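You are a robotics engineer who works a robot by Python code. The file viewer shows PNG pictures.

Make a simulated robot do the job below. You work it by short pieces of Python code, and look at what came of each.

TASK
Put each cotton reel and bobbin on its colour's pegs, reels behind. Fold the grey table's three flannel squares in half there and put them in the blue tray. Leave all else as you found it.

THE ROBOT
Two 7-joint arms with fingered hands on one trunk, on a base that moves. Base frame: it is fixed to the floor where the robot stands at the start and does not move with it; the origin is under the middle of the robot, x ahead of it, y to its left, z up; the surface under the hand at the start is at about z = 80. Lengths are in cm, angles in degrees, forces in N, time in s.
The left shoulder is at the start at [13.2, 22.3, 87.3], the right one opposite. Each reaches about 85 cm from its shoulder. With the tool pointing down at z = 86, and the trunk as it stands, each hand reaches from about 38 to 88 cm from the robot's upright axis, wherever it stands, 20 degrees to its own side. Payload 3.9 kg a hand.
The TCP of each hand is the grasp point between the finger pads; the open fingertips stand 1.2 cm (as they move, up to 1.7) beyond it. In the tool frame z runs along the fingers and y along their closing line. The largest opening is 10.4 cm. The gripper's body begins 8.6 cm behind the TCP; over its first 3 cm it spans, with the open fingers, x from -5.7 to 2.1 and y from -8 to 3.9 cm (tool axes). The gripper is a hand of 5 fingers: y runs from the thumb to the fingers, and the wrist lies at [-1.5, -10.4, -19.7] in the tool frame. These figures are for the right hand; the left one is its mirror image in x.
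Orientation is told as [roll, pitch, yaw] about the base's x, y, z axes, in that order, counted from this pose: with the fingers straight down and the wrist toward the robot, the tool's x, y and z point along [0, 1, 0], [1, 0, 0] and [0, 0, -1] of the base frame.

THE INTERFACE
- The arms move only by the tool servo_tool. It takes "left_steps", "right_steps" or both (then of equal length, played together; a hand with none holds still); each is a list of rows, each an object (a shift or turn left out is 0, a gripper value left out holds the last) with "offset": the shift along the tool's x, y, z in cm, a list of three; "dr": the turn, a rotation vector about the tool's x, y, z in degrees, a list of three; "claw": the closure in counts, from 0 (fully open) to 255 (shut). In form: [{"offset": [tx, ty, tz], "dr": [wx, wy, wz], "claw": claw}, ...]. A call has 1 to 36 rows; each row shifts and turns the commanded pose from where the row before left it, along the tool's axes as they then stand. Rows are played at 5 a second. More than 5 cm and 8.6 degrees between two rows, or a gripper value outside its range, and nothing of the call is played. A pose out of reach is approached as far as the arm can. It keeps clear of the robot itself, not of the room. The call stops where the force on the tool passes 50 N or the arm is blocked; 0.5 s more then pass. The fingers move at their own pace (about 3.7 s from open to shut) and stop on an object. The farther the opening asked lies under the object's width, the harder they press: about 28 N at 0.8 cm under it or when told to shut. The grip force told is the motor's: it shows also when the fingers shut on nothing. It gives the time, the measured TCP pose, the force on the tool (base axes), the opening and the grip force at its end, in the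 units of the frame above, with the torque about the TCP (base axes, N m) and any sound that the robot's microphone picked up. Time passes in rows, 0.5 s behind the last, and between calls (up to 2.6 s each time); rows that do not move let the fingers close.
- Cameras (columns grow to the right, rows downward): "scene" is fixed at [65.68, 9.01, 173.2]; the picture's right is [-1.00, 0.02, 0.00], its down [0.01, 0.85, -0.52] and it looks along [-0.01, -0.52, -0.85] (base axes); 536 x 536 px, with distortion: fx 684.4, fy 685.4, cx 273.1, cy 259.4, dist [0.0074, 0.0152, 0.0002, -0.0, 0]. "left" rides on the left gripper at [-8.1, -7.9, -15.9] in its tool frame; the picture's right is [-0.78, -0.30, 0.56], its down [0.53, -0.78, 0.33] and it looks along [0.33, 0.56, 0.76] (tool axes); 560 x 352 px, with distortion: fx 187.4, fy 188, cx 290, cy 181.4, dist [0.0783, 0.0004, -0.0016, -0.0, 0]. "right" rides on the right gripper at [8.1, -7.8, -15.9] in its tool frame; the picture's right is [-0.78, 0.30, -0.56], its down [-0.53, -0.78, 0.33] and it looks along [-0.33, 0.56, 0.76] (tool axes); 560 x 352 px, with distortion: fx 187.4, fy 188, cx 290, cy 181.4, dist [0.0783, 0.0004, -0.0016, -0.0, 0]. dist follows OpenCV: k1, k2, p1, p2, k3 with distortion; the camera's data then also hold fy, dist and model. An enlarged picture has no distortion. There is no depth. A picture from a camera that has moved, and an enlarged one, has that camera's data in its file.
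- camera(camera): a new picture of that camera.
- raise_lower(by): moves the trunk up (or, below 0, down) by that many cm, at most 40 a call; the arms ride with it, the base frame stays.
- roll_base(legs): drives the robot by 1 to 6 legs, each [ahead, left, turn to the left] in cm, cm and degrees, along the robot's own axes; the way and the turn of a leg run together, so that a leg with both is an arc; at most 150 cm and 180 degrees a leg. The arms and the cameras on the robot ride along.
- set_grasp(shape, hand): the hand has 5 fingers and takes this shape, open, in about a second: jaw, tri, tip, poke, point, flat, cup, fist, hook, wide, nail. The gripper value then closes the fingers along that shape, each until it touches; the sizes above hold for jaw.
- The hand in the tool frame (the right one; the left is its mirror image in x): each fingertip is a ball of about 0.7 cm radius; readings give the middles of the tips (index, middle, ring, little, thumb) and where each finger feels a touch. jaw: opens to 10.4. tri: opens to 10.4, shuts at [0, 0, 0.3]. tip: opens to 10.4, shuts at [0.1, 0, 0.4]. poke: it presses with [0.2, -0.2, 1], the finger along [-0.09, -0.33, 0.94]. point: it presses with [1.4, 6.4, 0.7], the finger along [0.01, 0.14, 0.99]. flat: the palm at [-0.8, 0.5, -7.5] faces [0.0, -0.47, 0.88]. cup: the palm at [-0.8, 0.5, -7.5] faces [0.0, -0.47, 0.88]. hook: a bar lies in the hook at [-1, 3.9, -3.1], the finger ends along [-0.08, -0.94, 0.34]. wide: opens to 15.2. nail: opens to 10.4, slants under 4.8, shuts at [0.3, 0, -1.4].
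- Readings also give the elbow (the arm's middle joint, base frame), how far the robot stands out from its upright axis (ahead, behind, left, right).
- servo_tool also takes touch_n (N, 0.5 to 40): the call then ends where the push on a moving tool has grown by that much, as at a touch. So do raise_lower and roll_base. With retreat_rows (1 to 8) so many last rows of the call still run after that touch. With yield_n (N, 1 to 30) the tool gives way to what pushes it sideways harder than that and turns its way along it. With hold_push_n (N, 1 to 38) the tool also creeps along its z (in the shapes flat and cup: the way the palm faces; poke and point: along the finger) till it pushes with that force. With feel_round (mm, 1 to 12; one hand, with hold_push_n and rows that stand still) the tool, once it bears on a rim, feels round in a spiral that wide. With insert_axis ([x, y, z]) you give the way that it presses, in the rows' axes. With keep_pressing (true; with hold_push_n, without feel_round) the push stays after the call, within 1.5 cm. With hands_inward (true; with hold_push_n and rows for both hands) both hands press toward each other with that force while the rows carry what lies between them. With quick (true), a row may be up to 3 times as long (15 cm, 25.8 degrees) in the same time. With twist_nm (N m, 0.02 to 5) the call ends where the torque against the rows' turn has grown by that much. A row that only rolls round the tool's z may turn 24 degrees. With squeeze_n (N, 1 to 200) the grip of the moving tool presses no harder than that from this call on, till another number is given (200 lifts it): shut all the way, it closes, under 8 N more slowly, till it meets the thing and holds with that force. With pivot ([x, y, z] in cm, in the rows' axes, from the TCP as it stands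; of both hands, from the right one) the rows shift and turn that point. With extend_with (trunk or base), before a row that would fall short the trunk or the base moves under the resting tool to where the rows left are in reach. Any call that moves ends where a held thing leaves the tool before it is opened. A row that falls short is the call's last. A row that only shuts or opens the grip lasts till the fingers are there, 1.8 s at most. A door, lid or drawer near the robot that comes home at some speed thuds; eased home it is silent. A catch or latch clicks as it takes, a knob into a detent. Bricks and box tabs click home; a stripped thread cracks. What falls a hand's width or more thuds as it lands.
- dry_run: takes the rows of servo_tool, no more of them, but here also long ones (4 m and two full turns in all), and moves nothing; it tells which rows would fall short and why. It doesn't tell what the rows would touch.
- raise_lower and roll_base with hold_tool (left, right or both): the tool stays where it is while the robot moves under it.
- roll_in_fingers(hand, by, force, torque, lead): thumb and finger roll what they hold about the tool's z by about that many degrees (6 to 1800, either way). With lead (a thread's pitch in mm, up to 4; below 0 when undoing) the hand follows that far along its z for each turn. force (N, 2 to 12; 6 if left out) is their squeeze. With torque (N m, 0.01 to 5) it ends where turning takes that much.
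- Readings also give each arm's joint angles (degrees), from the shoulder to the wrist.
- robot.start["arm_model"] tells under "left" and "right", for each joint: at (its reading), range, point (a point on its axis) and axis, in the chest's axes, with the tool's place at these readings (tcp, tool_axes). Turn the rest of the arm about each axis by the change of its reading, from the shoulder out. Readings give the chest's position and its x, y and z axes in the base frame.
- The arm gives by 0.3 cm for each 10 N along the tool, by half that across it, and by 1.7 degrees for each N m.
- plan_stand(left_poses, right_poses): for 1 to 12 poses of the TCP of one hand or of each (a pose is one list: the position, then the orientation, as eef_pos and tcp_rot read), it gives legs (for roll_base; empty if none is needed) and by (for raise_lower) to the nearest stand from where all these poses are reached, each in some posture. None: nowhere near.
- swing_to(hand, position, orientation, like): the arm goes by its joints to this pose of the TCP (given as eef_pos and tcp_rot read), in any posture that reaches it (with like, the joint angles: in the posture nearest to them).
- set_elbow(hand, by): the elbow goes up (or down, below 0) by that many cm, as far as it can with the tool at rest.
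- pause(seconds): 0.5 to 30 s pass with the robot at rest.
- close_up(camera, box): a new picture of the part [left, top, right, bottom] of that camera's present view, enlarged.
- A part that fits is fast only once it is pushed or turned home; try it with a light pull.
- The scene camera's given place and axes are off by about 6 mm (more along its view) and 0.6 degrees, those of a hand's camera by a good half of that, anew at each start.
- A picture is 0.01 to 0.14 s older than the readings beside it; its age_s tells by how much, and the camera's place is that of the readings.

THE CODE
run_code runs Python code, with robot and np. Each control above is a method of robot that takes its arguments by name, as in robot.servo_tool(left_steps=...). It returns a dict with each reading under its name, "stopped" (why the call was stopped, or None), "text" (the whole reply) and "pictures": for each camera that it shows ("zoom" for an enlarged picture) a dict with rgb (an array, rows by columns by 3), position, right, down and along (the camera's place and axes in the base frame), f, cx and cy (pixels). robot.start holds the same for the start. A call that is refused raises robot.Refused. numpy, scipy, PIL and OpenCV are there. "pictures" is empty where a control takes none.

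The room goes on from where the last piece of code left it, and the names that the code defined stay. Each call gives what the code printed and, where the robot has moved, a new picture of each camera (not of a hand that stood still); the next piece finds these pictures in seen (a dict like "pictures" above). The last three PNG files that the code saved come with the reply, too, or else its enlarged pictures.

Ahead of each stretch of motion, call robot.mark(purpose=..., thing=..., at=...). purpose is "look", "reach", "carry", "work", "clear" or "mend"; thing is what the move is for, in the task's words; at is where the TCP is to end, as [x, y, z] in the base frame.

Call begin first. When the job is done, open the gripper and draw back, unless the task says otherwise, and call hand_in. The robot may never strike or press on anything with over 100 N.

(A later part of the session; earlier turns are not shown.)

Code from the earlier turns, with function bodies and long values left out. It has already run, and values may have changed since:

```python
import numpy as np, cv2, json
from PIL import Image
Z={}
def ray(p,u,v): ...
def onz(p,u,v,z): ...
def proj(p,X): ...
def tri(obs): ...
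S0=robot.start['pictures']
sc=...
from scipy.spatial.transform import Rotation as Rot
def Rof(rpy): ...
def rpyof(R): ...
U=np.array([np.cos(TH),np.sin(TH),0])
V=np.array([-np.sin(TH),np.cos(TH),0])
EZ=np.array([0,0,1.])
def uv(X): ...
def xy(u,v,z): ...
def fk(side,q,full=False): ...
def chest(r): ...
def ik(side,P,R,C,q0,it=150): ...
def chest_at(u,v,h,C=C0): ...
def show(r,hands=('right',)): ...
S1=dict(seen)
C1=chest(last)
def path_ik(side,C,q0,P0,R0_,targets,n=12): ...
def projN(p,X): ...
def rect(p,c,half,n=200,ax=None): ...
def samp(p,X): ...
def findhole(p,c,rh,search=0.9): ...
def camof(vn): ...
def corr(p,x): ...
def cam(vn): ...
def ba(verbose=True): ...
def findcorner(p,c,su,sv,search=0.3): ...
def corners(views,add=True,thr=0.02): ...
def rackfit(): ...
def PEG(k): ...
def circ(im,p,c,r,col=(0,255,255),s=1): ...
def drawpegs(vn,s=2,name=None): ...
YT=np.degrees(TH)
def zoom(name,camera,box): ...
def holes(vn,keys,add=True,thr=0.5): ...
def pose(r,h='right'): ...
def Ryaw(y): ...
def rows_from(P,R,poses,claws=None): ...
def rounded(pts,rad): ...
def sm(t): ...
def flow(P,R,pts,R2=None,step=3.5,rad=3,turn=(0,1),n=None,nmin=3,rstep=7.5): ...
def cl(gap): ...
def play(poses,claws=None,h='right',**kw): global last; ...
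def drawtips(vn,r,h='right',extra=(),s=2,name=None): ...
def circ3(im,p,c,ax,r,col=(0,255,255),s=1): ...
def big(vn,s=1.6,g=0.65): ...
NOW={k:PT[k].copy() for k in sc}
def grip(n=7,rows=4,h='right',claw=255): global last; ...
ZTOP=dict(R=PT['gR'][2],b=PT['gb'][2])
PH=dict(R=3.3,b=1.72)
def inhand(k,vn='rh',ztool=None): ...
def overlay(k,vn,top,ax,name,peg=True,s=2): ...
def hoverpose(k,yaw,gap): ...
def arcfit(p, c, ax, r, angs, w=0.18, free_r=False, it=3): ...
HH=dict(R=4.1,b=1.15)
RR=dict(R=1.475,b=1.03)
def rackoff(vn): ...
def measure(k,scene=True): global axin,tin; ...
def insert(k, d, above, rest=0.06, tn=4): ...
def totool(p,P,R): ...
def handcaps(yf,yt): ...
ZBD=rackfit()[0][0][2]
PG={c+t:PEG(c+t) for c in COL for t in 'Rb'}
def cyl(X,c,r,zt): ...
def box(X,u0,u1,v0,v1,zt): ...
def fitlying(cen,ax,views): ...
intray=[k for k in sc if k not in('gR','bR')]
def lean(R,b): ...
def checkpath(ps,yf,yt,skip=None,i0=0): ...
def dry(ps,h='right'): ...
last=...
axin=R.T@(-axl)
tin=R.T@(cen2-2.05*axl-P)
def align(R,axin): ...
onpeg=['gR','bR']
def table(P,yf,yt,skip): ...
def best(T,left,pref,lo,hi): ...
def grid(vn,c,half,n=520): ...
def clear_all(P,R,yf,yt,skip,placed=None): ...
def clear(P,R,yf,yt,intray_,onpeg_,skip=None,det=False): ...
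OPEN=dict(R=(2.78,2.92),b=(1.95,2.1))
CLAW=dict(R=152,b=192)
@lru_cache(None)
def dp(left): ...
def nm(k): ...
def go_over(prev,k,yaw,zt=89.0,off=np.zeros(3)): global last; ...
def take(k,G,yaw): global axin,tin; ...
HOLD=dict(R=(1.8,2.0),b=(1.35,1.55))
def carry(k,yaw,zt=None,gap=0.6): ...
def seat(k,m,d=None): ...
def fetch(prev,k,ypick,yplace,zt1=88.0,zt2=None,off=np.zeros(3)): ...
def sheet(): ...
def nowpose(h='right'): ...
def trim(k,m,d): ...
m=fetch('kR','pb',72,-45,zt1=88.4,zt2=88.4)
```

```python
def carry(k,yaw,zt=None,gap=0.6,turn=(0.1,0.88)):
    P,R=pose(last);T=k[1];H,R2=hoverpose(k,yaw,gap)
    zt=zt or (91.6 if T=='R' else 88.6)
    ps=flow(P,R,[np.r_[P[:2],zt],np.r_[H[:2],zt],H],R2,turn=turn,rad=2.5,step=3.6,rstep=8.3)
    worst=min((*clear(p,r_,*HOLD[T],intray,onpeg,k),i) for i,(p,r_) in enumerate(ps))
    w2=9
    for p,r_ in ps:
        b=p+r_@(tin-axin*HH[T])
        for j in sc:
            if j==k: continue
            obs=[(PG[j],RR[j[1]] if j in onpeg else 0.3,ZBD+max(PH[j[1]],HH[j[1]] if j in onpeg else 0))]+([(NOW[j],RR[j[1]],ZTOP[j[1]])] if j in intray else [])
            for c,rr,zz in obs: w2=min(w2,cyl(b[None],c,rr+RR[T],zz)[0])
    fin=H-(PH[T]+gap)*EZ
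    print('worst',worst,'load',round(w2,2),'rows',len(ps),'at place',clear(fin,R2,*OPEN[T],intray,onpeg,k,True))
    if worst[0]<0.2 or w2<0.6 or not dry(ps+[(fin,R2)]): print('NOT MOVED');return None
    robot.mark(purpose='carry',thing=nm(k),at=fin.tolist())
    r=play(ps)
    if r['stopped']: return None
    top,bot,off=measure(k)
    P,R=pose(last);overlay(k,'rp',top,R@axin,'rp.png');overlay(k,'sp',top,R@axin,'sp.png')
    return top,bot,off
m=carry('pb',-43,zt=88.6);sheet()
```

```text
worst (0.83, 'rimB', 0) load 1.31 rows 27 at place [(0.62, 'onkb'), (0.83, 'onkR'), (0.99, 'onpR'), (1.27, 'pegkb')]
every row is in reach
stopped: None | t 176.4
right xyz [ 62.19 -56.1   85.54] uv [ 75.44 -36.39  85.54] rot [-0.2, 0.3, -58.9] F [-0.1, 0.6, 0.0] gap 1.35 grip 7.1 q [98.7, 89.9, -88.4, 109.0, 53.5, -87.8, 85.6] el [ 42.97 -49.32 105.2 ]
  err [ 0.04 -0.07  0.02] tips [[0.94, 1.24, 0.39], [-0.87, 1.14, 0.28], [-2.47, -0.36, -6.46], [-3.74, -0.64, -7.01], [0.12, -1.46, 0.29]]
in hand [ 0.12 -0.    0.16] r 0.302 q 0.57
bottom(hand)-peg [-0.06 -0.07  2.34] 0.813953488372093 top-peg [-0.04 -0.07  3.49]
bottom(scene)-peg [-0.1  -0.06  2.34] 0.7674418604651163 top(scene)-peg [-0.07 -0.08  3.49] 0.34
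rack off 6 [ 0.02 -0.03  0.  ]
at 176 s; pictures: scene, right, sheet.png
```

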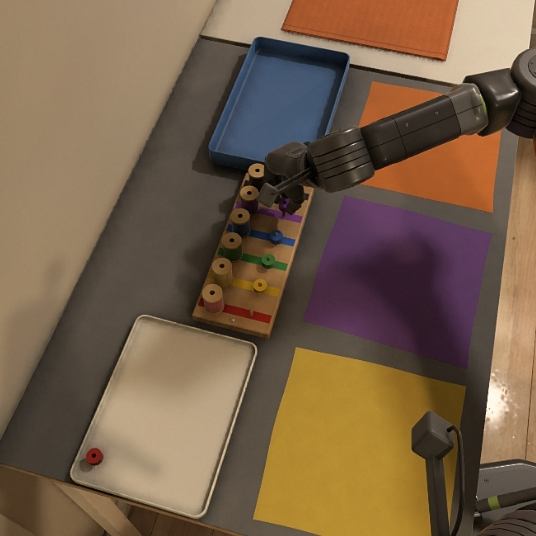

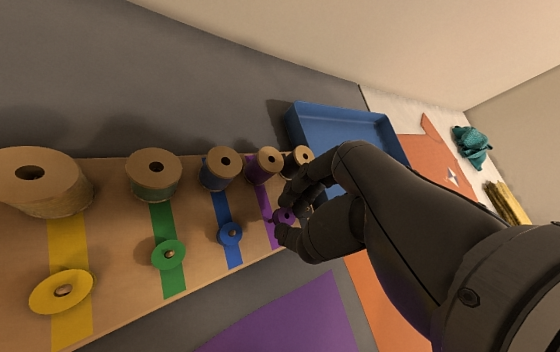

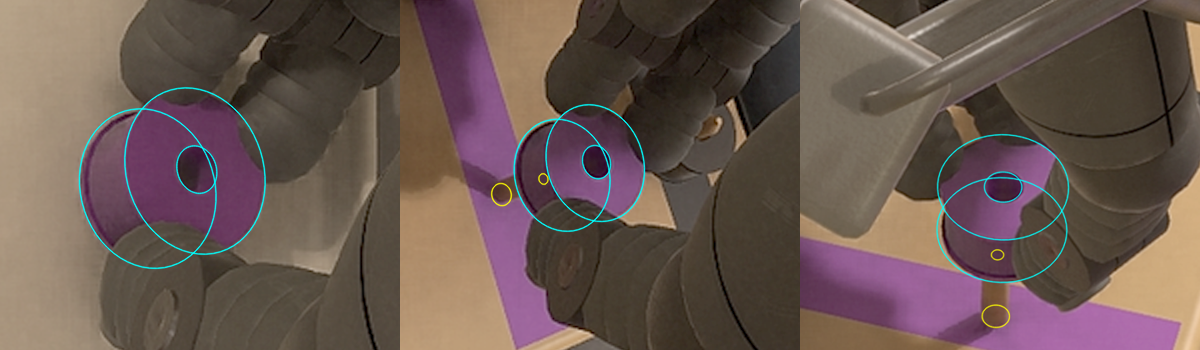

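```python
ok=seat('pb',m);sheet()
if not ok and last['stopped'] is None and abs(pose(last)[0][2]-83.3)<0.15 and abs(last['right_ft_force'][2])<2:
    onpeg.append('pb');intray.remove('pb');ok=True
if ok:
    B=np.r_[last['robot x, y, heading'][:2],0];Rz=Rot.from_euler('z',-15,degrees=True).as_matrix()
    G=np.r_[NOW['rb'][:2],81.8]-0.08*U
    Pp=B+Rz@(np.r_[G[:2],86.5]-B);P,R=pose(last)
    ps=flow(P,R,[np.r_[P[:2],89.2],np.r_[Pp[:2],89.2]+2.5*(P-Pp)/np.linalg.norm(P-Pp)*[1,1,0],Pp],Ryaw(75),turn=(0.2,1),rad=2.5,rstep=8.3,step=4)
    print(min((*clear(p,r_,*OPEN['b'],intray,onpeg,'pb' if np.linalg.norm((p-P)[:2])<.3 else None),i) for i,(p,r_) in enumerate(ps)),len(ps))
    if dry(ps):
        robot.mark(purpose='clear',thing=nm('pb'),at=P.tolist())
        last=robot.servo_tool(right_steps=[dict(claw=CLAW['b'])])
        robot.mark(purpose='reach',thing=nm('rb'),at=G.tolist())
        play(ps)
        last=robot.roll_base(legs=[[0,0,15]]);show(last);print(last['robot x, y, heading'],last['right_fingertips'])
        zoom('rp','right',[200,150,330,300]);c2,rr,q=findhole(cam('rp'),NOW['rb'],0.3,0.5);print('seen off',uv(c2-NOW['rb']),round(rr,3),round(q,2))
```

```text
stopped: None | t 178.2
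right xyz [ 62.29 -56.04  83.29] uv [ 75.51 -36.3   83.29] rot [-0.2, 0.2, -58.9] F [-0.1, 0.3, 0.0] gap 1.19 grip 7.1 q [96.1, 89.6, -90.0, 108.8, 51.9, -84.7, 88.1] el [ 43.13 -49.17 105.  ]
  err [0.01 0.03 0.01] tips [[0.94, 1.24, 0.39], [-1.01, 1.2, 0.4], [-2.47, -0.36, -6.46], [-3.74, -0.64, -7.01], [0.03, -1.49, 0.33]]
in hand [0.09 0.03 0.16] r 0.3 q -0.15
top against peg [ 0.04 -0.03  1.24] should be 1.15
seated
(0.76, 'onkR', 0) 27
every row is in reach
stopped: None | t 185.7
right xyz [ 83.22 -36.78  86.61] uv [ 90.2  -11.94  86.61] rot [-0.1, 0.0, 58.3] F [0.0, 0.2, 0.2] gap 2.41 grip 0.1 q [95.2, 44.5, -73.8, 40.6, 108.9, -75.4, -58.6] el [ 59.32 -30.06 103.8 ]
  err [ 0.1  -0.11  0.11] tips [[0.94, 1.98, 0.46], [-0.94, 1.99, 0.44], [-2.57, -0.69, -5.6], [-3.64, -0.82, -6.13], [-0.01, -2.16, 0.31]]
stopped: None | t 187.1
right xyz [ 88.96 -17.22  86.6 ] uv [90.22  8.44 86.6 ] rot [-0.1, 0.1, 73.5] F [-0.1, -0.1, -0.1] gap 2.41 grip 0.1 q [95.2, 44.5, -73.8, 40.5, 108.8, -75.4, -58.6] el [ 65.12 -17.11 103.8 ]
[12.78, -5.49, 22.3] [[0.94, 1.98, 0.46], [-0.94, 1.99, 0.44], [-2.57, -0.69, -5.6], [-3.64, -0.82, -6.13], [-0.01, -2.16, 0.31]]
seen off [-0.04  0.05  0.  ] 0.293 0.74
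at 187 s; pictures: scene, right, left, sheet.png
```

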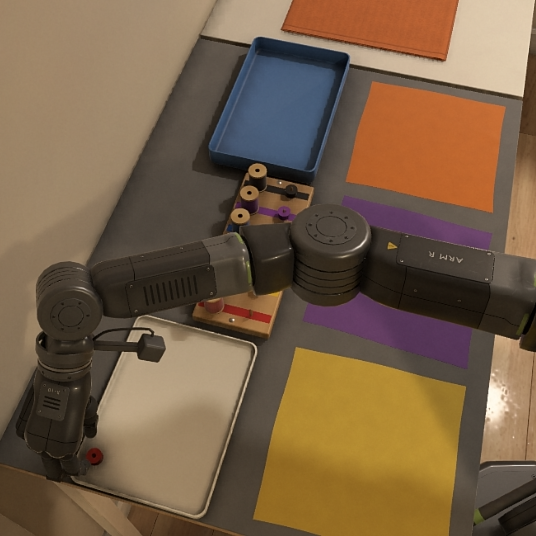

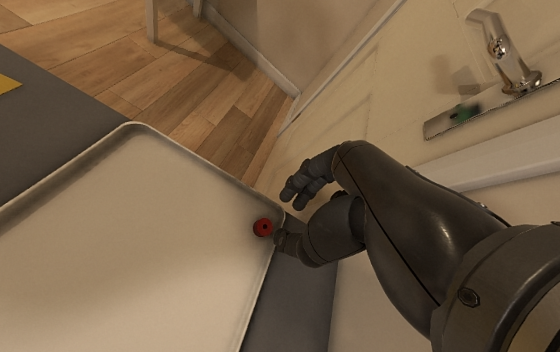

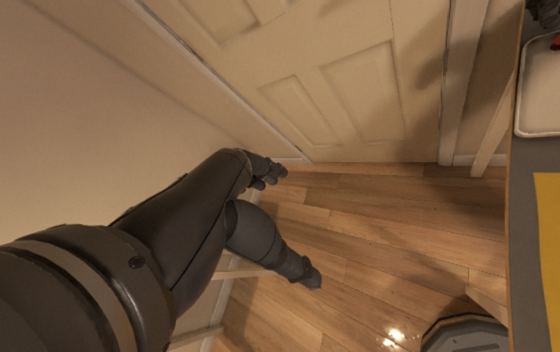

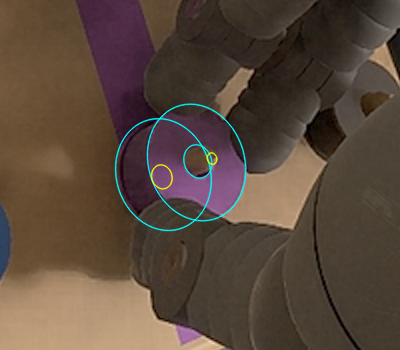

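```python
G=np.r_[NOW['rb'][:2],81.8]-0.08*U+0.04*V
P,R=pose(last)
ps=flow(P,R,[np.r_[G[:2],84],G],Ryaw(90),n=10,rad=1);r=play(ps,touch_n=3)
m=None
if r['stopped'] is None:
    r=grip(7,2);P,R=pose(last);k='rb'
    zoom('rh','right',[235,175,335,265]);tin=inhand(k,'rh');axin=R.T@EZ;overlay(k,'rh',P+R@tin,EZ,'rh.png',False)
    if np.linalg.norm(tin[:2])<0.3 and last['right_finger_gap']>0.8:
        m=carry('rb',-43,zt=88.6)
sheet()
```

```text
stopped: None | t 189.7
right xyz [ 88.77 -17.41  81.77] uv [90.09  8.2  81.77] rot [-0.1, 0.0, 73.5] F [0.0, 0.1, 0.0] gap 2.41 grip 0.2 q [89.4, 44.8, -72.2, 41.0, 108.9, -71.5, -61.1] el [ 64.89 -17.39 101.5 ]
  err [ 0.03 -0.01 -0.03] tips [[0.94, 1.98, 0.46], [-0.94, 1.99, 0.44], [-2.57, -0.69, -5.6], [-3.64, -0.82, -6.13], [-0.01, -2.16, 0.31]]
stopped: None | t 191.3
right xyz [ 88.73 -17.38  81.82] uv [90.04  8.22 81.82] rot [-0.1, 0.1, 73.5] F [-0.1, -0.1, -0.2] gap 1.12 grip 7.1 q [89.5, 44.9, -72.2, 41.3, 108.9, -71.4, -60.9] el [ 64.92 -17.48 101.5 ]
[[0.93, 1.24, 0.42], [-0.87, 1.26, 0.43], [-2.54, -0.78, -6.22], [-3.53, -0.67, -6.7], [0.0, -1.52, 0.27]]
['right_touch: [[0.66, 0.8, 0.36], [-0.61, 0.86, 0.38], -, -, [0.05, -0.86, 0.3]]']
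in hand [-0.07  0.12  0.17] r 0.289 q 0.24
worst (0.42, 'rimB', 0) load 2.71 rows 31 at place [(0.74, 'onyR'), (0.75, 'onrR'), (0.89, 'onyb'), (1.53, 'pegyb')]
every row is in reach
stopped: None | t 198.0
right xyz [ 67.7  -37.82  85.49] uv [ 75.59 -17.3   85.49] rot [0.1, 0.2, -59.1] F [-0.4, 0.4, 0.0] gap 1.12 grip 6.6 q [90.8, 88.3, -80.5, 120.9, 55.6, -104.7, 109.3] el [ 55.15 -39.3  105.  ]
  err [-0.02 -0.02 -0.03] tips [[0.93, 1.24, 0.42], [-0.87, 1.26, 0.43], [-2.44, -0.57, -6.46], [-3.67, -0.44, -6.96], [-0.1, -1.43, 0.29]]
in hand [-0.2   0.08  0.17] r 0.302 q 0.72
bottom(hand)-peg [-0.11 -0.11  2.29] 0.7441860465116279 top-peg [-0.13 -0.09  3.44]
bottom(scene)-peg [-0.17 -0.09  2.29] 0.5348837209302325 top(scene)-peg [-0.02 -0.14  3.44] -0.08
rack off 1 [ 0.   -0.05  0.  ]
at 198 s; pictures: scene, right, sheet.png
```

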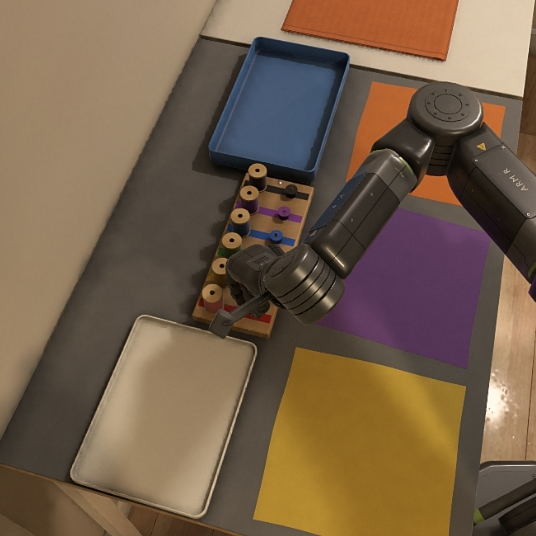

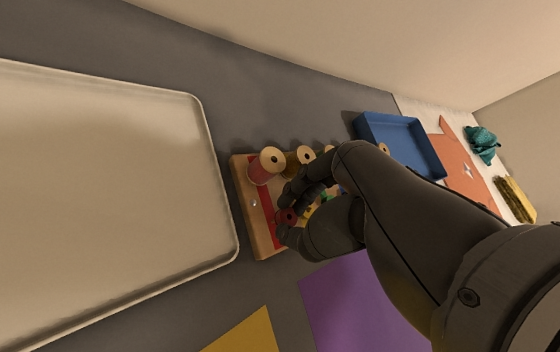

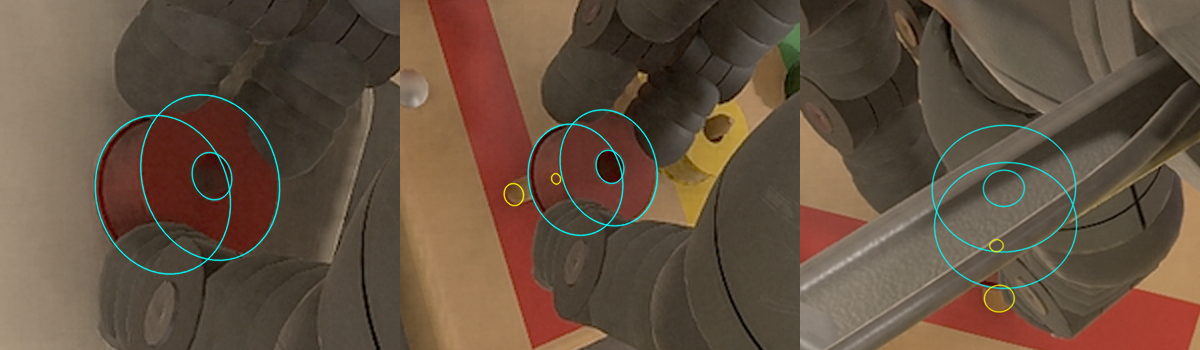

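```python
ok=seat('rb',m,d=xy(-0.13,-0.06,0));sheet()
Z['s0']=S0['scene'];Z['s1']=S1['scene']
def grid2(p,c,hu,hv,sc_=10,step=5):
    t=np.arange(-hu,hu,1/sc_);s_=np.arange(-hv,hv,1/sc_);X=c-t[:,None,None]*U-s_[None,:,None]*V
    mm=projN(p,X).astype(np.float32);im=cv2.remap(p['rgb'],mm[...,0],mm[...,1],cv2.INTER_CUBIC);cu=uv(c)
    for v in np.arange(np.ceil((cu[1]-hv)/step)*step,cu[1]+hv,step):
        x=int((cu[1]+hv-v)*sc_);cv2.line(im,(x,0),(x,10),(0,255,255));cv2.putText(im,'%d'%v,(x-8,22),0,0.4,(0,255,255))
    for u in np.arange(np.ceil((cu[0]-hu)/step)*step,cu[0]+hu,step):
        y=int((cu[0]+hu-u)*sc_);cv2.line(im,(0,y),(10,y),(0,255,255));cv2.putText(im,'%d'%u,(12,y+4),0,0.4,(0,255,255))
    return im
Image.fromarray(grid2(cam('s1'),xy(68,-32,80.1),33,50,12)).save('top.png')
for nm_,pts in dict(y=[(296,348),(465,386),(253,519)],p=[(345,196),(492,234),(467,367),(304,320)],o=[(373,82),(506,107),(492,211),(346,181)]).items():
    print(nm_,[uv(onz(cam('s0'),u,v,80.15))[:2] for u,v in pts])
print(uv(tri([(cam('r2'),92,101),(cam('s0'),253,519)])[0]),uv(tri([(cam('r2'),260,270),(cam('s0'),296,348)])[0]),uv(tri([(cam('r3b'),103,127),(cam('r2'),260,270)])[0]))
```

```text
stopped: None | t 199.6
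right xyz [ 67.94 -37.87  83.28] uv [ 75.84 -17.28  83.28] rot [0.1, 0.2, -59.0] F [-0.4, 0.5, 0.4] gap 1.12 grip 7.3 q [88.2, 88.0, -82.2, 120.3, 53.7, -101.6, 111.1] el [ 55.22 -39.18 104.8 ]
  err [ 0.1  -0.07 -0.  ] tips [[0.89, 1.12, 0.42], [-0.87, 1.26, 0.43], [-2.44, -0.57, -6.46], [-3.67, -0.44, -6.96], [-0.1, -1.43, 0.29]]
in hand [-0.21  0.07  0.17] r 0.31 q 0.11
top against peg [ 0.1  -0.07  1.23] should be 1.15
seated
y [array([ 68.  , -14.72]), array([ 43.14, -15.39]), array([67.47, 10.07])]
p [array([ 66.87, -44.1 ]), array([ 42.03, -42.87]), array([ 43.21, -18.39]), array([ 67.96, -19.51])]
o [array([ 67.39, -71.96]), array([ 42.39, -72.09]), array([ 42.49, -47.54]), array([ 67.38, -47.29])]
[67.49 10.05 80.19] [ 68.06 -14.83  80.14] [ 68.07 -14.9   80.25]
at 200 s; pictures: scene, right, sheet.png, top.png
```

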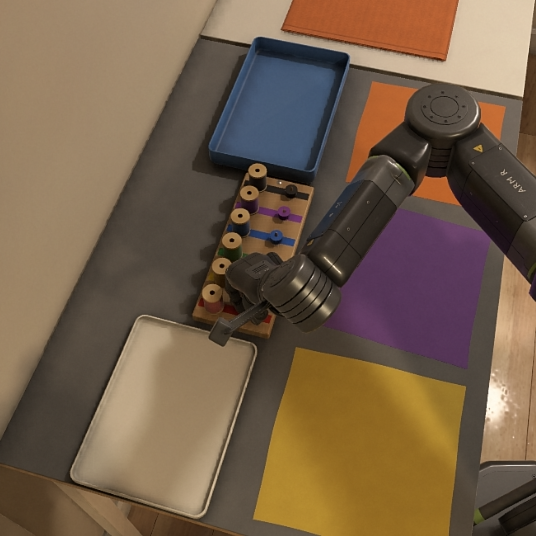

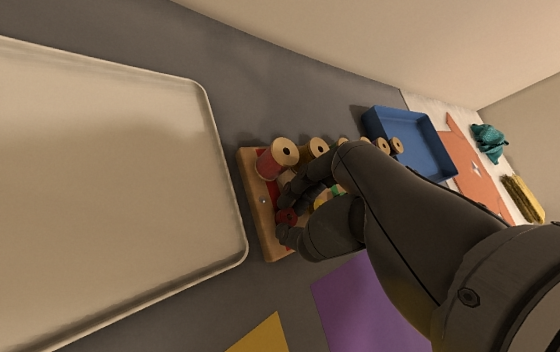

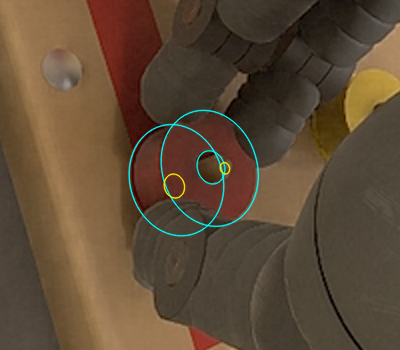

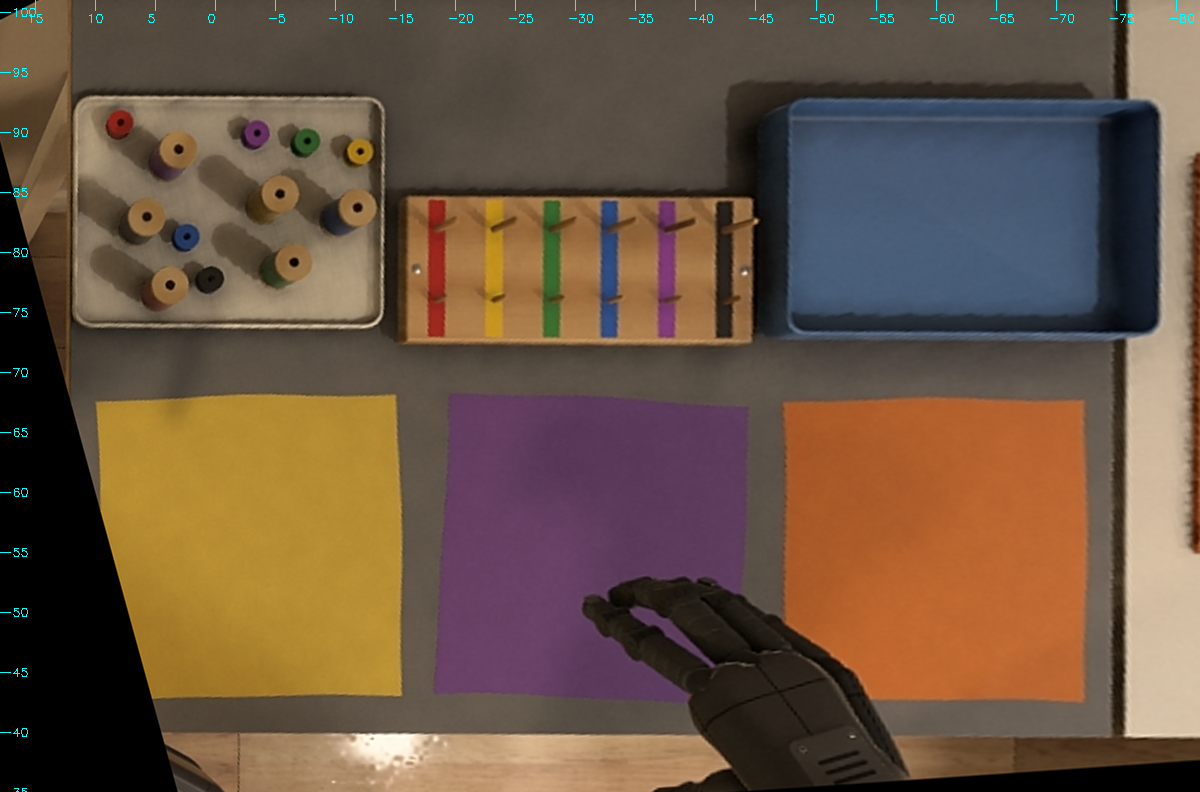

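```python
print(last['left_joint angles'],last['robot x, y, heading'])
for ub in (8,13):
  C=chest_at(ub,0,YT,C=C1);print('base u',ub)
  for side,sg,q0 in (('left',1,[105,60,-90,110,60,-90,60]),('right',-1,[100,60,-90,110,60,-90,60])):
    q=q0
    for u,z in [(55.3,90),(55.3,81.2),(52,96),(62,82),(74,100),(86,82.5)]:
        q,e,el=ik(side,xy(u,sg*10.3,z),Ryaw(-sg*10),C,q);print('  ',side,u,z,q.round(0),round(e,2),uv(el))
zoom('r8','right',[340,95,460,195])
ims=[grid2(cam(vn),xy(82,-59,z),13,18,14) for z in (84.0,84.6) for vn in ('blue','r8')]
Image.fromarray(np.vstack([np.hstack(ims[:2]),np.hstack(ims[2:])])).save('bt.png')
Image.fromarray(grid2(cam('s1'),xy(20,-60,0),45,75,6,10)).save('floor.png')
zoom('sy','scene',[245,335,475,536]);Image.fromarray(grid2(cam('sy'),xy(55,-2.5,80.15),15,16,28)).save('sy.png')
```

```text
[115.0, 19.8, -64.2, 98.5, 71.5, -110.2, 70.8] [12.77, -5.49, 22.3]
base u 8
   left 55.3 90 [104.  43. -85. 124.  62. -83.  73.] 0.0 [ 39.04  43.12 106.96]
   left 55.3 81.2 [ 94.  43. -92. 125.  48. -77.  77.] 0.0 [ 38.95  43.19 102.45]
   left 52 96 [111.  43. -79. 128.  72. -90.  74.] 0.0 [ 38.47  43.2  110.32]
   left 62 82 [ 95.  39. -90. 110.  52. -72.  67.] 0.0 [ 40.28  41.53 102.81]
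   left 74 100 [112.  25. -82.  73.  74. -76.  39.] 0.0 [ 43.56  34.41 111.46]
   left 86 82.5 [ 96.   1. -82.  18.  75. -52.   9.] 0.02 [ 46.52  20.77 103.05]
   right 55.3 90 [102.  43. -83. 124.  61. -84.  72.] 0.0 [ 39.19 -43.07 106.28]
   right 55.3 81.2 [ 93.  43. -90. 125.  47. -78.  76.] 0.0 [ 38.92 -43.2  101.77]
   right 52 96 [109.  43. -78. 128.  72. -91.  74.] 0.0 [ 38.75 -43.1  109.64]
   right 62 82 [ 94.  39. -88. 110.  51. -73.  66.] 0.0 [ 40.26 -41.53 102.13]
   right 74 100 [111.  25. -80.  73.  72. -77.  39.] 0.0 [ 43.71 -34.35 110.97]
   right 86 82.5 [ 96.   0. -80.  18.  74. -53.   9.] 0.02 [ 46.49 -20.67 102.97]
base u 13
   left 55.3 90 [105.  44. -84. 134.  63. -87.  80.] 0.01 [ 43.48  43.74 107.32]
   left 55.3 81.2 [ 94.  45. -93. 135.  45. -82.  84.] 0.0 [ 43.43  43.8  102.44]
   left 52 96 [113.  44. -77. 137.  76. -93.  82.] 0.0 [ 43.04  43.51 111.01]
   left 62 82 [ 95.  42. -91. 121.  50. -76.  74.] 0.01 [ 44.24  42.88 102.82]
   left 74 100 [112.  31. -82.  87.  73. -80.  47.] 0.0 [ 47.14  37.41 111.51]
   left 86 82.5 [ 96.  17. -87.  54.  67. -57.  33.] 0.0 [ 50.58  30.13 102.75]
   right 55.3 90 [103.  44. -83. 134.  62. -89.  79.] 0.02 [ 43.65 -43.68 106.62]
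   right 55.3 81.2 [ 93.  44. -91. 134.  45. -83.  83.] 0.0 [ 43.4  -43.82 101.74]
   right 52 96 [111.  43. -75. 137.  75. -95.  82.] 0.0 [ 43.38 -43.37 110.31]
   right 62 82 [ 93.  42. -89. 121.  49. -77.  73.] 0.01 [ 44.23 -42.88 102.12]
   right 74 100 [111.  31. -80.  87.  72. -81.  47.] 0.0 [ 47.33 -37.34 110.94]
   right 86 82.5 [ 95.  17. -85.  54.  65. -58.  32.] 0.0 [ 50.57 -30.1  102.36]
at 200 s; pictures: bt.png, floor.png, sy.png
```

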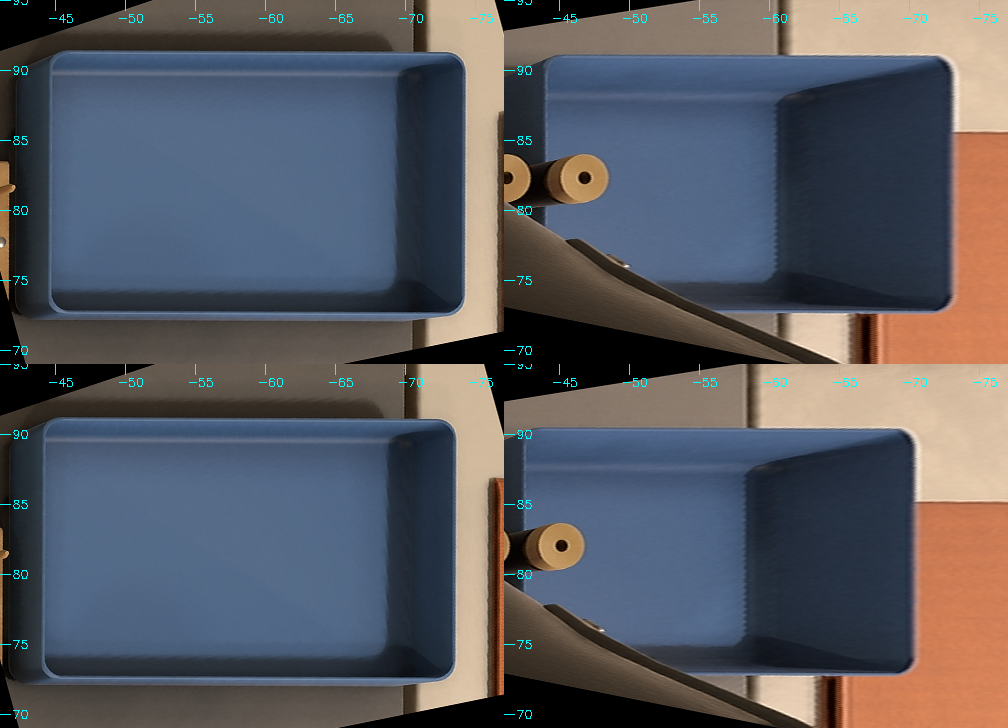

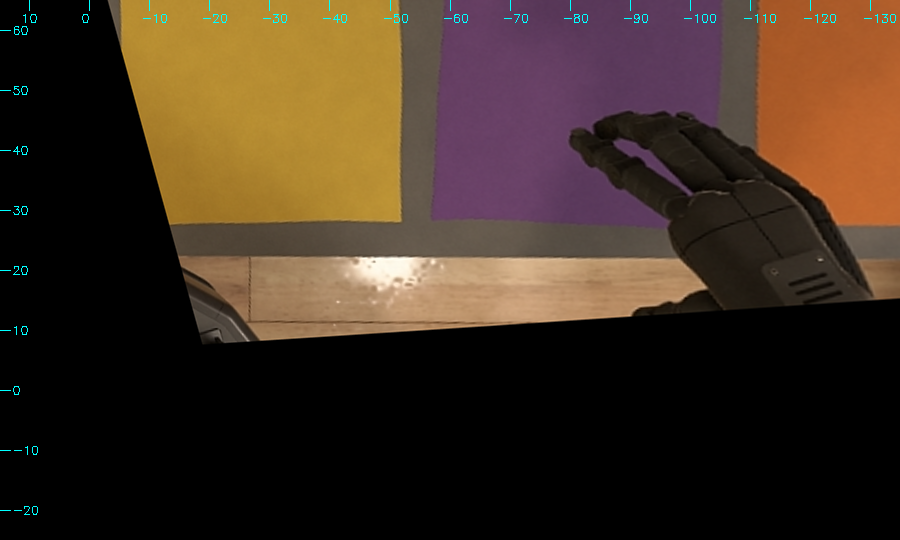

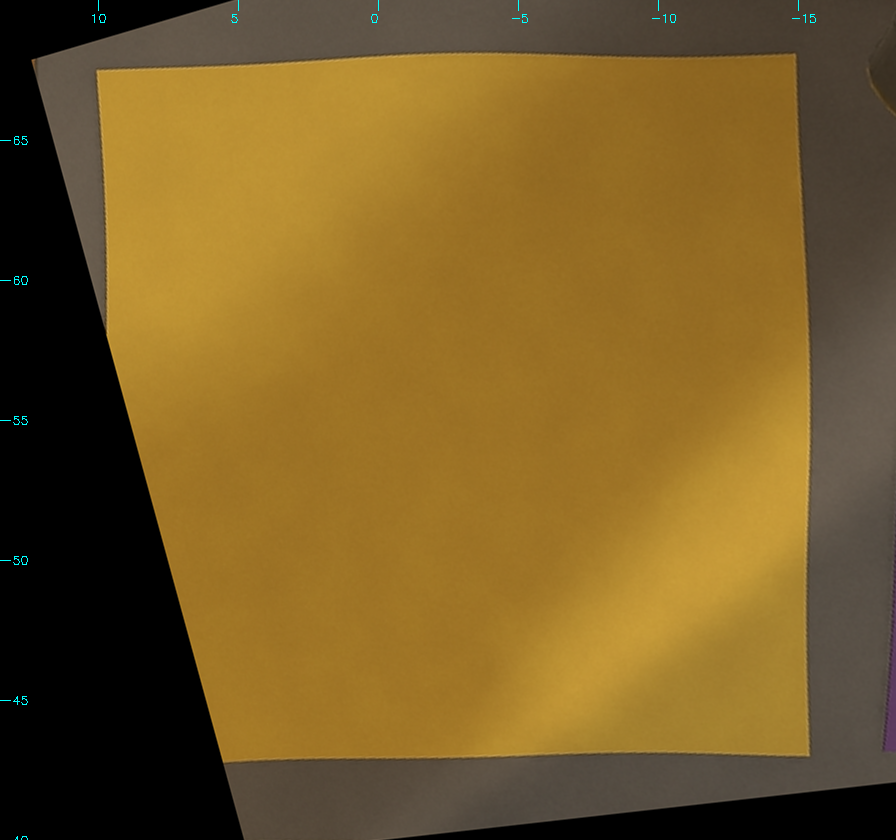

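```python
def play2(pl,pr,cl_=None,cr=None,quiet=False,**kw):
    global last
    a=rows_from(*pose(last,'left'),pl,cl_);b=rows_from(*pose(last,'right'),pr,cr)
    last=robot.servo_tool(left_steps=a,right_steps=b,**kw);rep();return last
def rep():
    print('stopped:',last['stopped'],'| t',last['clock'],'base',uv(np.r_[last['robot x, y, heading'][:2],0])[:2],round(last['robot x, y, heading'][2]-YT,1))
    for h in ('left','right'):
        P,R=pose(last,h);t=np.array(last[h+'_fingertips'])
        print(' ',h,uv(P),'rot',np.array(last[h+'_tcp_rot'])-[0,0,YT],'F',uv(np.array(last[h+'_ft_force'])),'gap',last[h+'_finger_gap'],'grip',last[h+'_gripper_force'],'q',np.round(last[h+'_joint angles']).astype(int))
        print('     tips',t[[0,1,4]].tolist(),[l for l in last['text'].split('\n') if l.startswith(h+'_touch')])
def dry2(pl,pr):
    t=robot.dry_run(left_steps=rows_from(*pose(last,'left'),pl),right_steps=rows_from(*pose(last,'right'),pr))['text'];t=[l for l in t.split('\n') if 'fingertips at the last' not in l];print(t);return t[0].startswith('every row')
bx,by,bh=last['robot x, y, heading'];Rb=Rot.from_euler('z',bh,degrees=True).as_matrix()
PL=np.array([bx,by,0])+Rb@np.array([45.3,11.5,90]);RL=Rof([0,0,bh-10])
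P,R=pose(last)
pr=flow(P,R,[P+6.5*EZ,P+7*EZ-3*U],Ryaw(0),n=15,turn=(0.4,1),rad=2);pl=flow(*pose(last,'left'),[PL],RL,n=15)
print(min((*clear(p,r_,*OPEN['b'],intray,onpeg,'rb'),i) for i,(p,r_) in enumerate(pr)))
if dry2(pl,pr):
    robot.mark(purpose='clear',thing='red bobbin',at=pr[-1][0].tolist())
    last=robot.servo_tool(right_steps=[dict(claw=CLAW['b'])])
    robot.mark(purpose='reach',thing='yellow flannel square',at=xy(55.3,7.6,81.3).tolist())
    last=robot.set_grasp(shape='tri',hand='left')
    play2(pl,pr,[140]*15,[CLAW['b'] if p[2]<87.8 else 140 for p,_ in pr])
    zoom('sr','scene',[175,155,345,340]);Image.fromarray(big('sr',1.6,0.8)).save('sr.png')
```

```text
(0.56, 'onrR', 0)
['every row is in reach']
stopped: None | t 206.1 base [13.81 -1.68] 38.6
  left [41.96 35.61 90.08] rot [ 0.2  0.2 28.9] F [-0.07 -0.12 -0.2 ] gap 4.79 grip 0.2 q [102  46 -82 129  62 -85  73]
     tips [[-0.89, 3.01, 0.43], [0.86, 3.01, 0.35], [-0.04, -3.25, 0.33]] []
  right [ 72.77 -17.28  90.28] rot [-0.3 -0.2  0. ] F [-0.52  0.37  0.2 ] gap 4.42 grip 0.1 q [ 94 105 -74 130  64 -81  65]
     tips [[0.94, 3.04, 0.37], [-0.87, 3.0, 0.42], [-0.01, -3.14, 0.37]] []
at 206 s; pictures: scene, right, left, sr.png
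```

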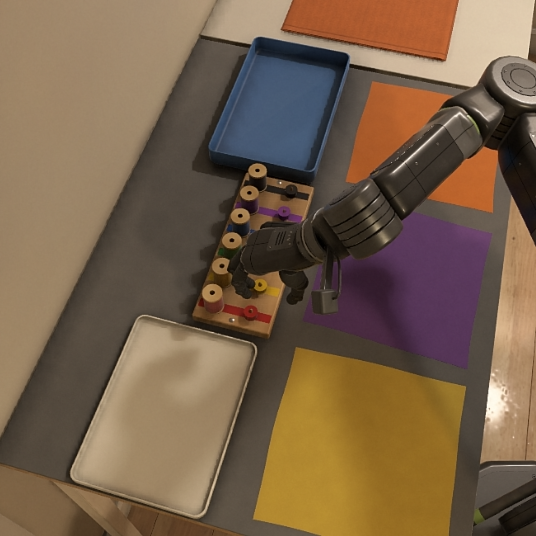

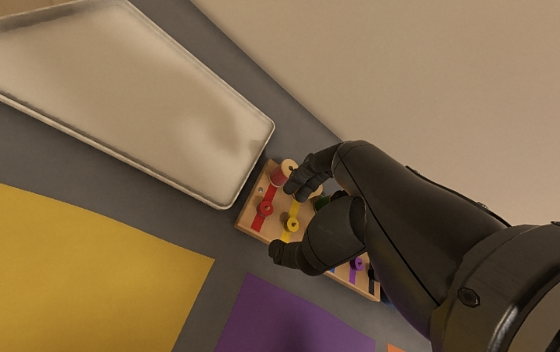

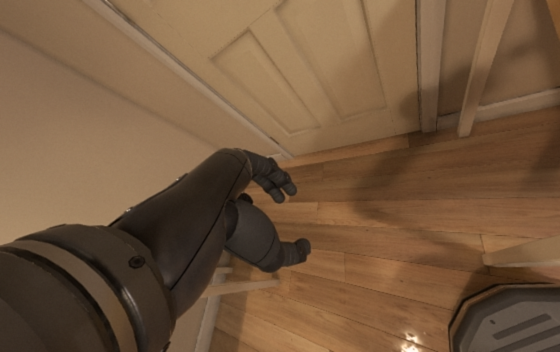

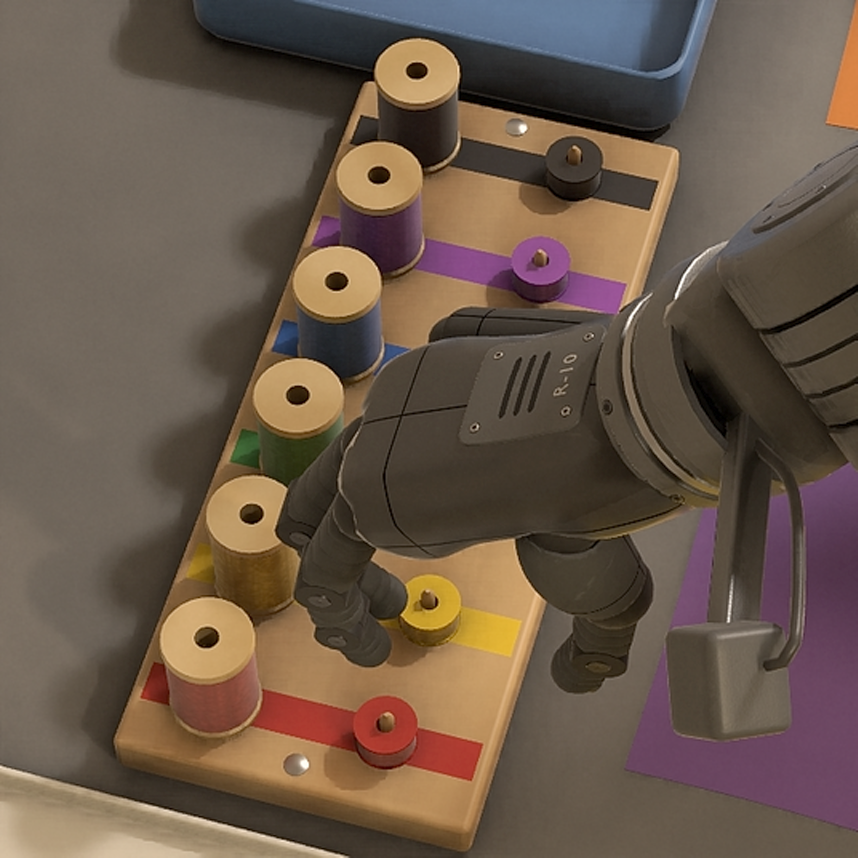

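```python
def leg_to(u,v,h=0):
    bx,by,bh=last['robot x, y, heading'];d=xy(u,v,0)[:2]-[bx,by];a=np.radians(bh)
    d=np.array([[np.cos(a),np.sin(a)],[-np.sin(a),np.cos(a)]])@d;t=np.radians(YT+h-bh)
    if abs(t)>1e-3:
        Vm=np.array([[np.sin(t),-(1-np.cos(t))],[1-np.cos(t),np.sin(t)]])/t;d=np.linalg.solve(Vm,d)
    return [round(float(d[0]),2),round(float(d[1]),2),round(float(np.degrees(t)),2)]
L_=leg_to(10,-2.7,0);print(L_)
last=robot.roll_base(legs=[L_],hold_tool='right');rep()
```

```text
[-4.0, 0.3, -38.6]
stopped: None | t 212.1 base [10.23 -2.59] 0.1
  left [55.41  8.88 90.08] rot [ -0.3   0.1 -10.4] F [ 0.   0.  -0.3] gap 4.79 grip 0.0 q [102  47 -82 130  62 -85  73]
     tips [[-0.89, 3.01, 0.43], [0.86, 3.01, 0.35], [-0.04, -3.25, 0.33]] []
  right [ 72.71 -17.39  90.27] rot [-0.1 -0.3  0. ] F [0.18 0.47 0.2 ] gap 4.42 grip 0.0 q [ 97  35 -78  92  57 -80  56]
     tips [[0.94, 3.04, 0.37], [-0.87, 3.0, 0.42], [-0.01, -3.14, 0.37]] []
at 212 s; pictures: scene, left
```

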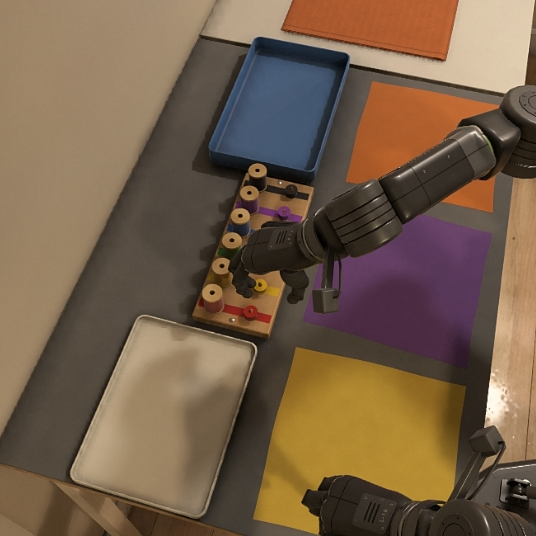

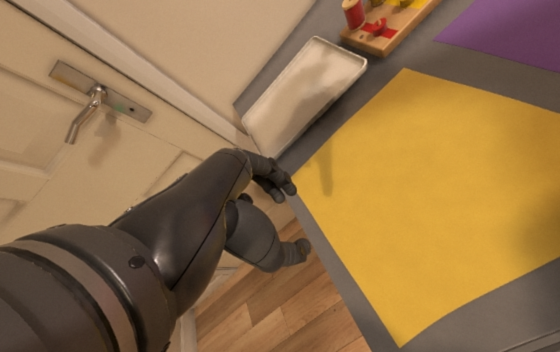

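```python
CL=dict(y=(55.3,-2.75,1.1),p=(55.0,-31.3,-2.6),o=(54.9,-59.8,0.1))
def pair(u,v,z,rot=0,half=10.3,toe=7,pitch=0):
    a=np.radians(rot);w=-np.sin(a)*U+np.cos(a)*V;c=xy(u,v,z)
    Rp=Rot.from_rotvec(-np.radians(pitch)*w).as_matrix()
    return (c+half*w,Rp@Ryaw(rot-toe)),(c-half*w,Rp@Ryaw(rot+toe))
for half,toe in [(10.8,0),(10.6,4),(10.3,7),(10,10),(10.6,10),(10,15),(10,20)]:
    l,r_=pair(55.3,-2.75,82.5,1.1,half,toe);print(half,toe);dry2([l],[r_])
```

```text
10.8 0
['every row is in reach']
10.6 4
['every row is in reach']
10.3 7
['every row is in reach']
10 10
['every row is in reach']
10.6 10
['every row is in reach']
10 15
['every row is in reach']
10 20
['every row is in reach']
at 212 s; pictures: scene
```

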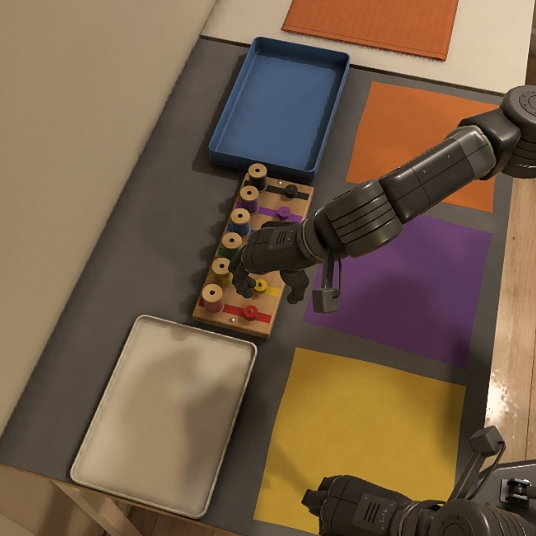

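```python
P,R=np.array(xy(72.77,-17.28,90.28)),Ryaw(0)
for q in [(677,733),(700,740),(785,730),(668,632),(790,660)]:
    print(q,[(R.T@(onz(cam('sr'),q[0]/1.6,q[1]/1.6,z)-P)).round(1).tolist() for z in (105.5,107,109)])
for half,toe in [(9.5,0),(8,0),(6,0)]:
    l,r_=pair(55.3,-2.75,82.5,1.1,half,toe);print(half,toe);dry2([l],[r_])
```

```text
(677, 733) [[9.3, -7.7, -15.2], [10.1, -7.8, -16.7], [11.1, -7.9, -18.7]]
(700, 740) [[9.3, -8.2, -15.2], [10.1, -8.3, -16.7], [11.1, -8.4, -18.7]]
(785, 730) [[8.5, -10.1, -15.2], [9.3, -10.2, -16.7], [10.4, -10.2, -18.7]]
(668, 632) [[6.7, -6.8, -15.2], [7.5, -6.9, -16.7], [8.6, -7.1, -18.7]]
(790, 660) [[6.6, -9.8, -15.2], [7.5, -9.9, -16.7], [8.6, -10.0, -18.7]]
9.5 0
['every row is in reach']
8 0
['every row is in reach']
6 0
['every row is in reach']
at 212 s; pictures: scene
```

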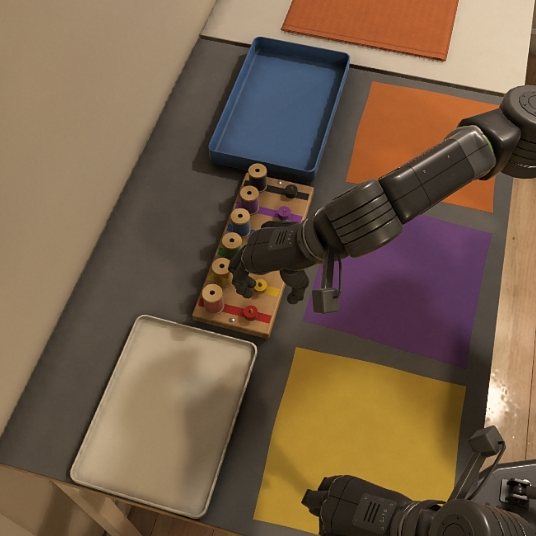

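```python
HALF,TOE=10.3,6
u0,v0,a0=CL['y']
l,r_=pair(u0,v0,81.7,a0,HALF,TOE)
pl=flow(*pose(last,'left'),[l[0]+3*EZ,l[0]],l[1],n=13,rad=2.5);P,R=pose(last)
pr=flow(P,R,[r_[0]+6*EZ+2*U,r_[0]+2.5*EZ,r_[0]],r_[1],n=13,rad=4)
print(min(clear(p,x,3,3.2,intray,onpeg) for p,x in pr))
if dry2(pl,pr):
    robot.mark(purpose='reach',thing='yellow flannel square',at=r_[0].tolist())
    play2(pl,pr)
    robot.mark(purpose='work',thing='yellow flannel square',at=(r_[0]-0.5*EZ).tolist())
    last=robot.servo_tool(left_steps=[{}]*5,right_steps=[{}]*5,hold_push_n=7);rep();print(last['text'])
```

```text
(5.25, 'onrR')
['every row is in reach']
stopped: None | t 215.9 base [10.23 -2.59] 0.1
  left [55.08  7.4  81.71] rot [ 0.   0.  -4.9] F [ 0.15 -0.16 -0.2 ] gap 4.79 grip 0.1 q [ 92  42 -90 130  46 -85  84]
     tips [[-0.89, 3.01, 0.43], [0.86, 3.01, 0.35], [-0.04, -3.25, 0.33]] []
  right [ 55.49 -13.07  81.59] rot [ 0.  -0.2  6.9] F [ 0.12  0.66 -0.2 ] gap 4.42 grip 0.1 q [ 86  42 -84 129  44 -86  79]
     tips [[0.94, 3.04, 0.37], [-0.87, 3.0, 0.42], [-0.01, -3.14, 0.37]] []
stopped: None | t 217.5 base [10.23 -2.59] 0.1
  left [55.05  7.4  81.2 ] rot [-0.1 -0.2 -4.8] F [-0.97  1.18  9.  ] gap 4.55 grip 0.0 q [ 91  42 -91 129  44 -85  84]
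     tips [[-0.89, 3.01, 0.43], [0.94, 2.99, 0.36], [-0.04, -3.25, 0.33]] ['left_touch: [-, -, -, -, [-0.27, -3.55, 1.12]]']
  right [ 55.5  -13.08  81.23] rot [ 0.1 -0.3  6.8] F [-0.92 -0.06  9.  ] gap 4.72 grip 0.2 q [ 86  42 -84 128  43 -86  79]
     tips [[0.85, 2.99, 0.4], [-0.87, 3.0, 0.42], [-0.01, -3.14, 0.37]] []
clock: 217.5
left_eef_pos: [54.91, -8.35, 81.2]
left_tcp_rot: [-0.1, -0.2, -21.1]
left_ft_force: [-0.6, 1.4, 9.0]
left_mean force: [0.23, 0.68, 5.23]
left_torque: [-0.01, -0.08, 0.04]
left_finger_gap: 4.55
left_gripper_force: 0.0
left_shape: tri
left_fingertips: [[-0.89, 3.01, 0.43], [0.94, 2.99, 0.36], [2.48, -0.68, -5.51], [3.63, -0.72, -6.13], [-0.04, -3.25, 0.33]]
left_touch: [-, -, -, -, [-0.27, -3.55, 1.12]]
left_joint angles: [91.3, 42.2, -90.6, 129.2, 44.5, -84.6, 84.4]
left_elbow: [50.7, 26.7, 101.7]
right_eef_pos: [49.6, -28.13, 81.23]
right_tcp_rot: [0.1, -0.3, -9.5]
right_ft_force: [-0.9, 0.2, 9.0]
right_mean force: [-0.35, 0.53, 5.55]
right_torque: [-0.05, 0.16, -0.03]
right_finger_gap: 4.72
right_gripper_force: 0.2
right_shape: tri
right_fingertips: [[0.85, 2.99, 0.4], [-0.87, 3.0, 0.42], [-2.52, -0.71, -5.52], [-3.58, -0.79, -6.18], [-0.01, -3.14, 0.37]]
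right_joint angles: [85.8, 42.3, -84.4, 128.3, 43.4, -85.7, 78.7]
right_elbow: [26.2, -55.4, 99.5]
left joints allow a turn about the tool's z of: [240.0, -90.0]
right joints allow a turn about the tool's z of: [90.0, -240.0]
trunk travel left (down, up): [-17.6, 21.5]
robot x, y, heading: [9.09, -5.36, -16.2]
stands out: [52.0, 42.0, 49.0, 49.0]
chest position: [10.57, -6.14, 105.93]
chest axes: [[0.947, -0.2767, -0.163], [0.2804, 0.9599, -0.0001], [0.1565, -0.0457, 0.9866]]
at 217 s; pictures: scene, right, left
```

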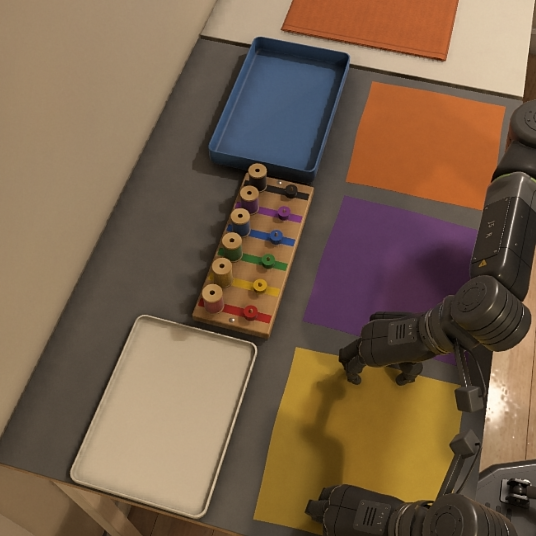

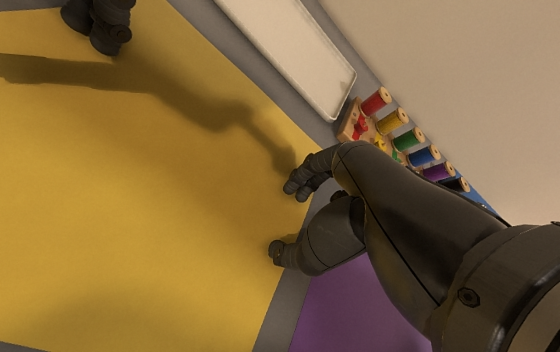

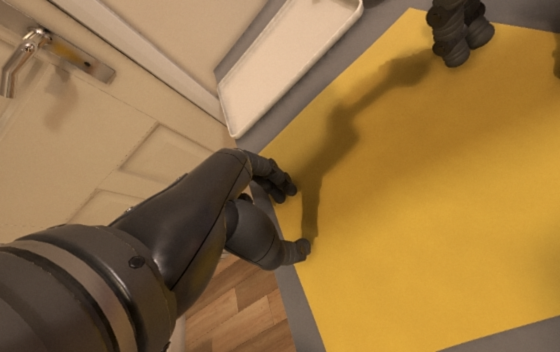

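```python
cs=[152,164,176,188,200,212,224,236,255,255]
rows=[dict(claw=c) for c in cs]
last=robot.servo_tool(left_steps=rows,right_steps=rows,hold_push_n=7,squeeze_n=20);rep()
zoom('rp','right',[200,150,345,300]);zoom('lp','left',[235,150,380,300]);zoom('sy','scene',[245,335,475,536])
Image.fromarray(np.vstack([big('rp',1.5),big('lp',1.5)])).save('hp.png');Image.fromarray(big('sy',1.5,0.8)).save('sy.png')
```

```text
stopped: stopped in row 2 (left hand): the held thing left the tool; the commanded pose is now the measured one | t 218.8 base [10.23 -2.59] 0.1
  left [55.25  7.24 81.2 ] rot [-0.4 -0.4 -4.9] F [-0.27 -0.5   3.9 ] gap 3.46 grip 0.1 q [ 91  42 -90 129  44 -84  84]
     tips [[-0.88, 2.59, 0.4], [0.88, 2.57, 0.44], [-0.03, -2.59, 0.28]] []
  right [ 55.72 -13.07  81.13] rot [ 0.2 -0.5  6.8] F [1.49 0.96 2.4 ] gap 2.01 grip 6.9 q [ 86  42 -84 128  43 -86  79]
     tips [[0.73, 1.45, 0.34], [-0.91, 1.35, 0.19], [0.1, -1.03, 0.13]] []
at 219 s; pictures: scene, right, left, hp.png, sy.png
```

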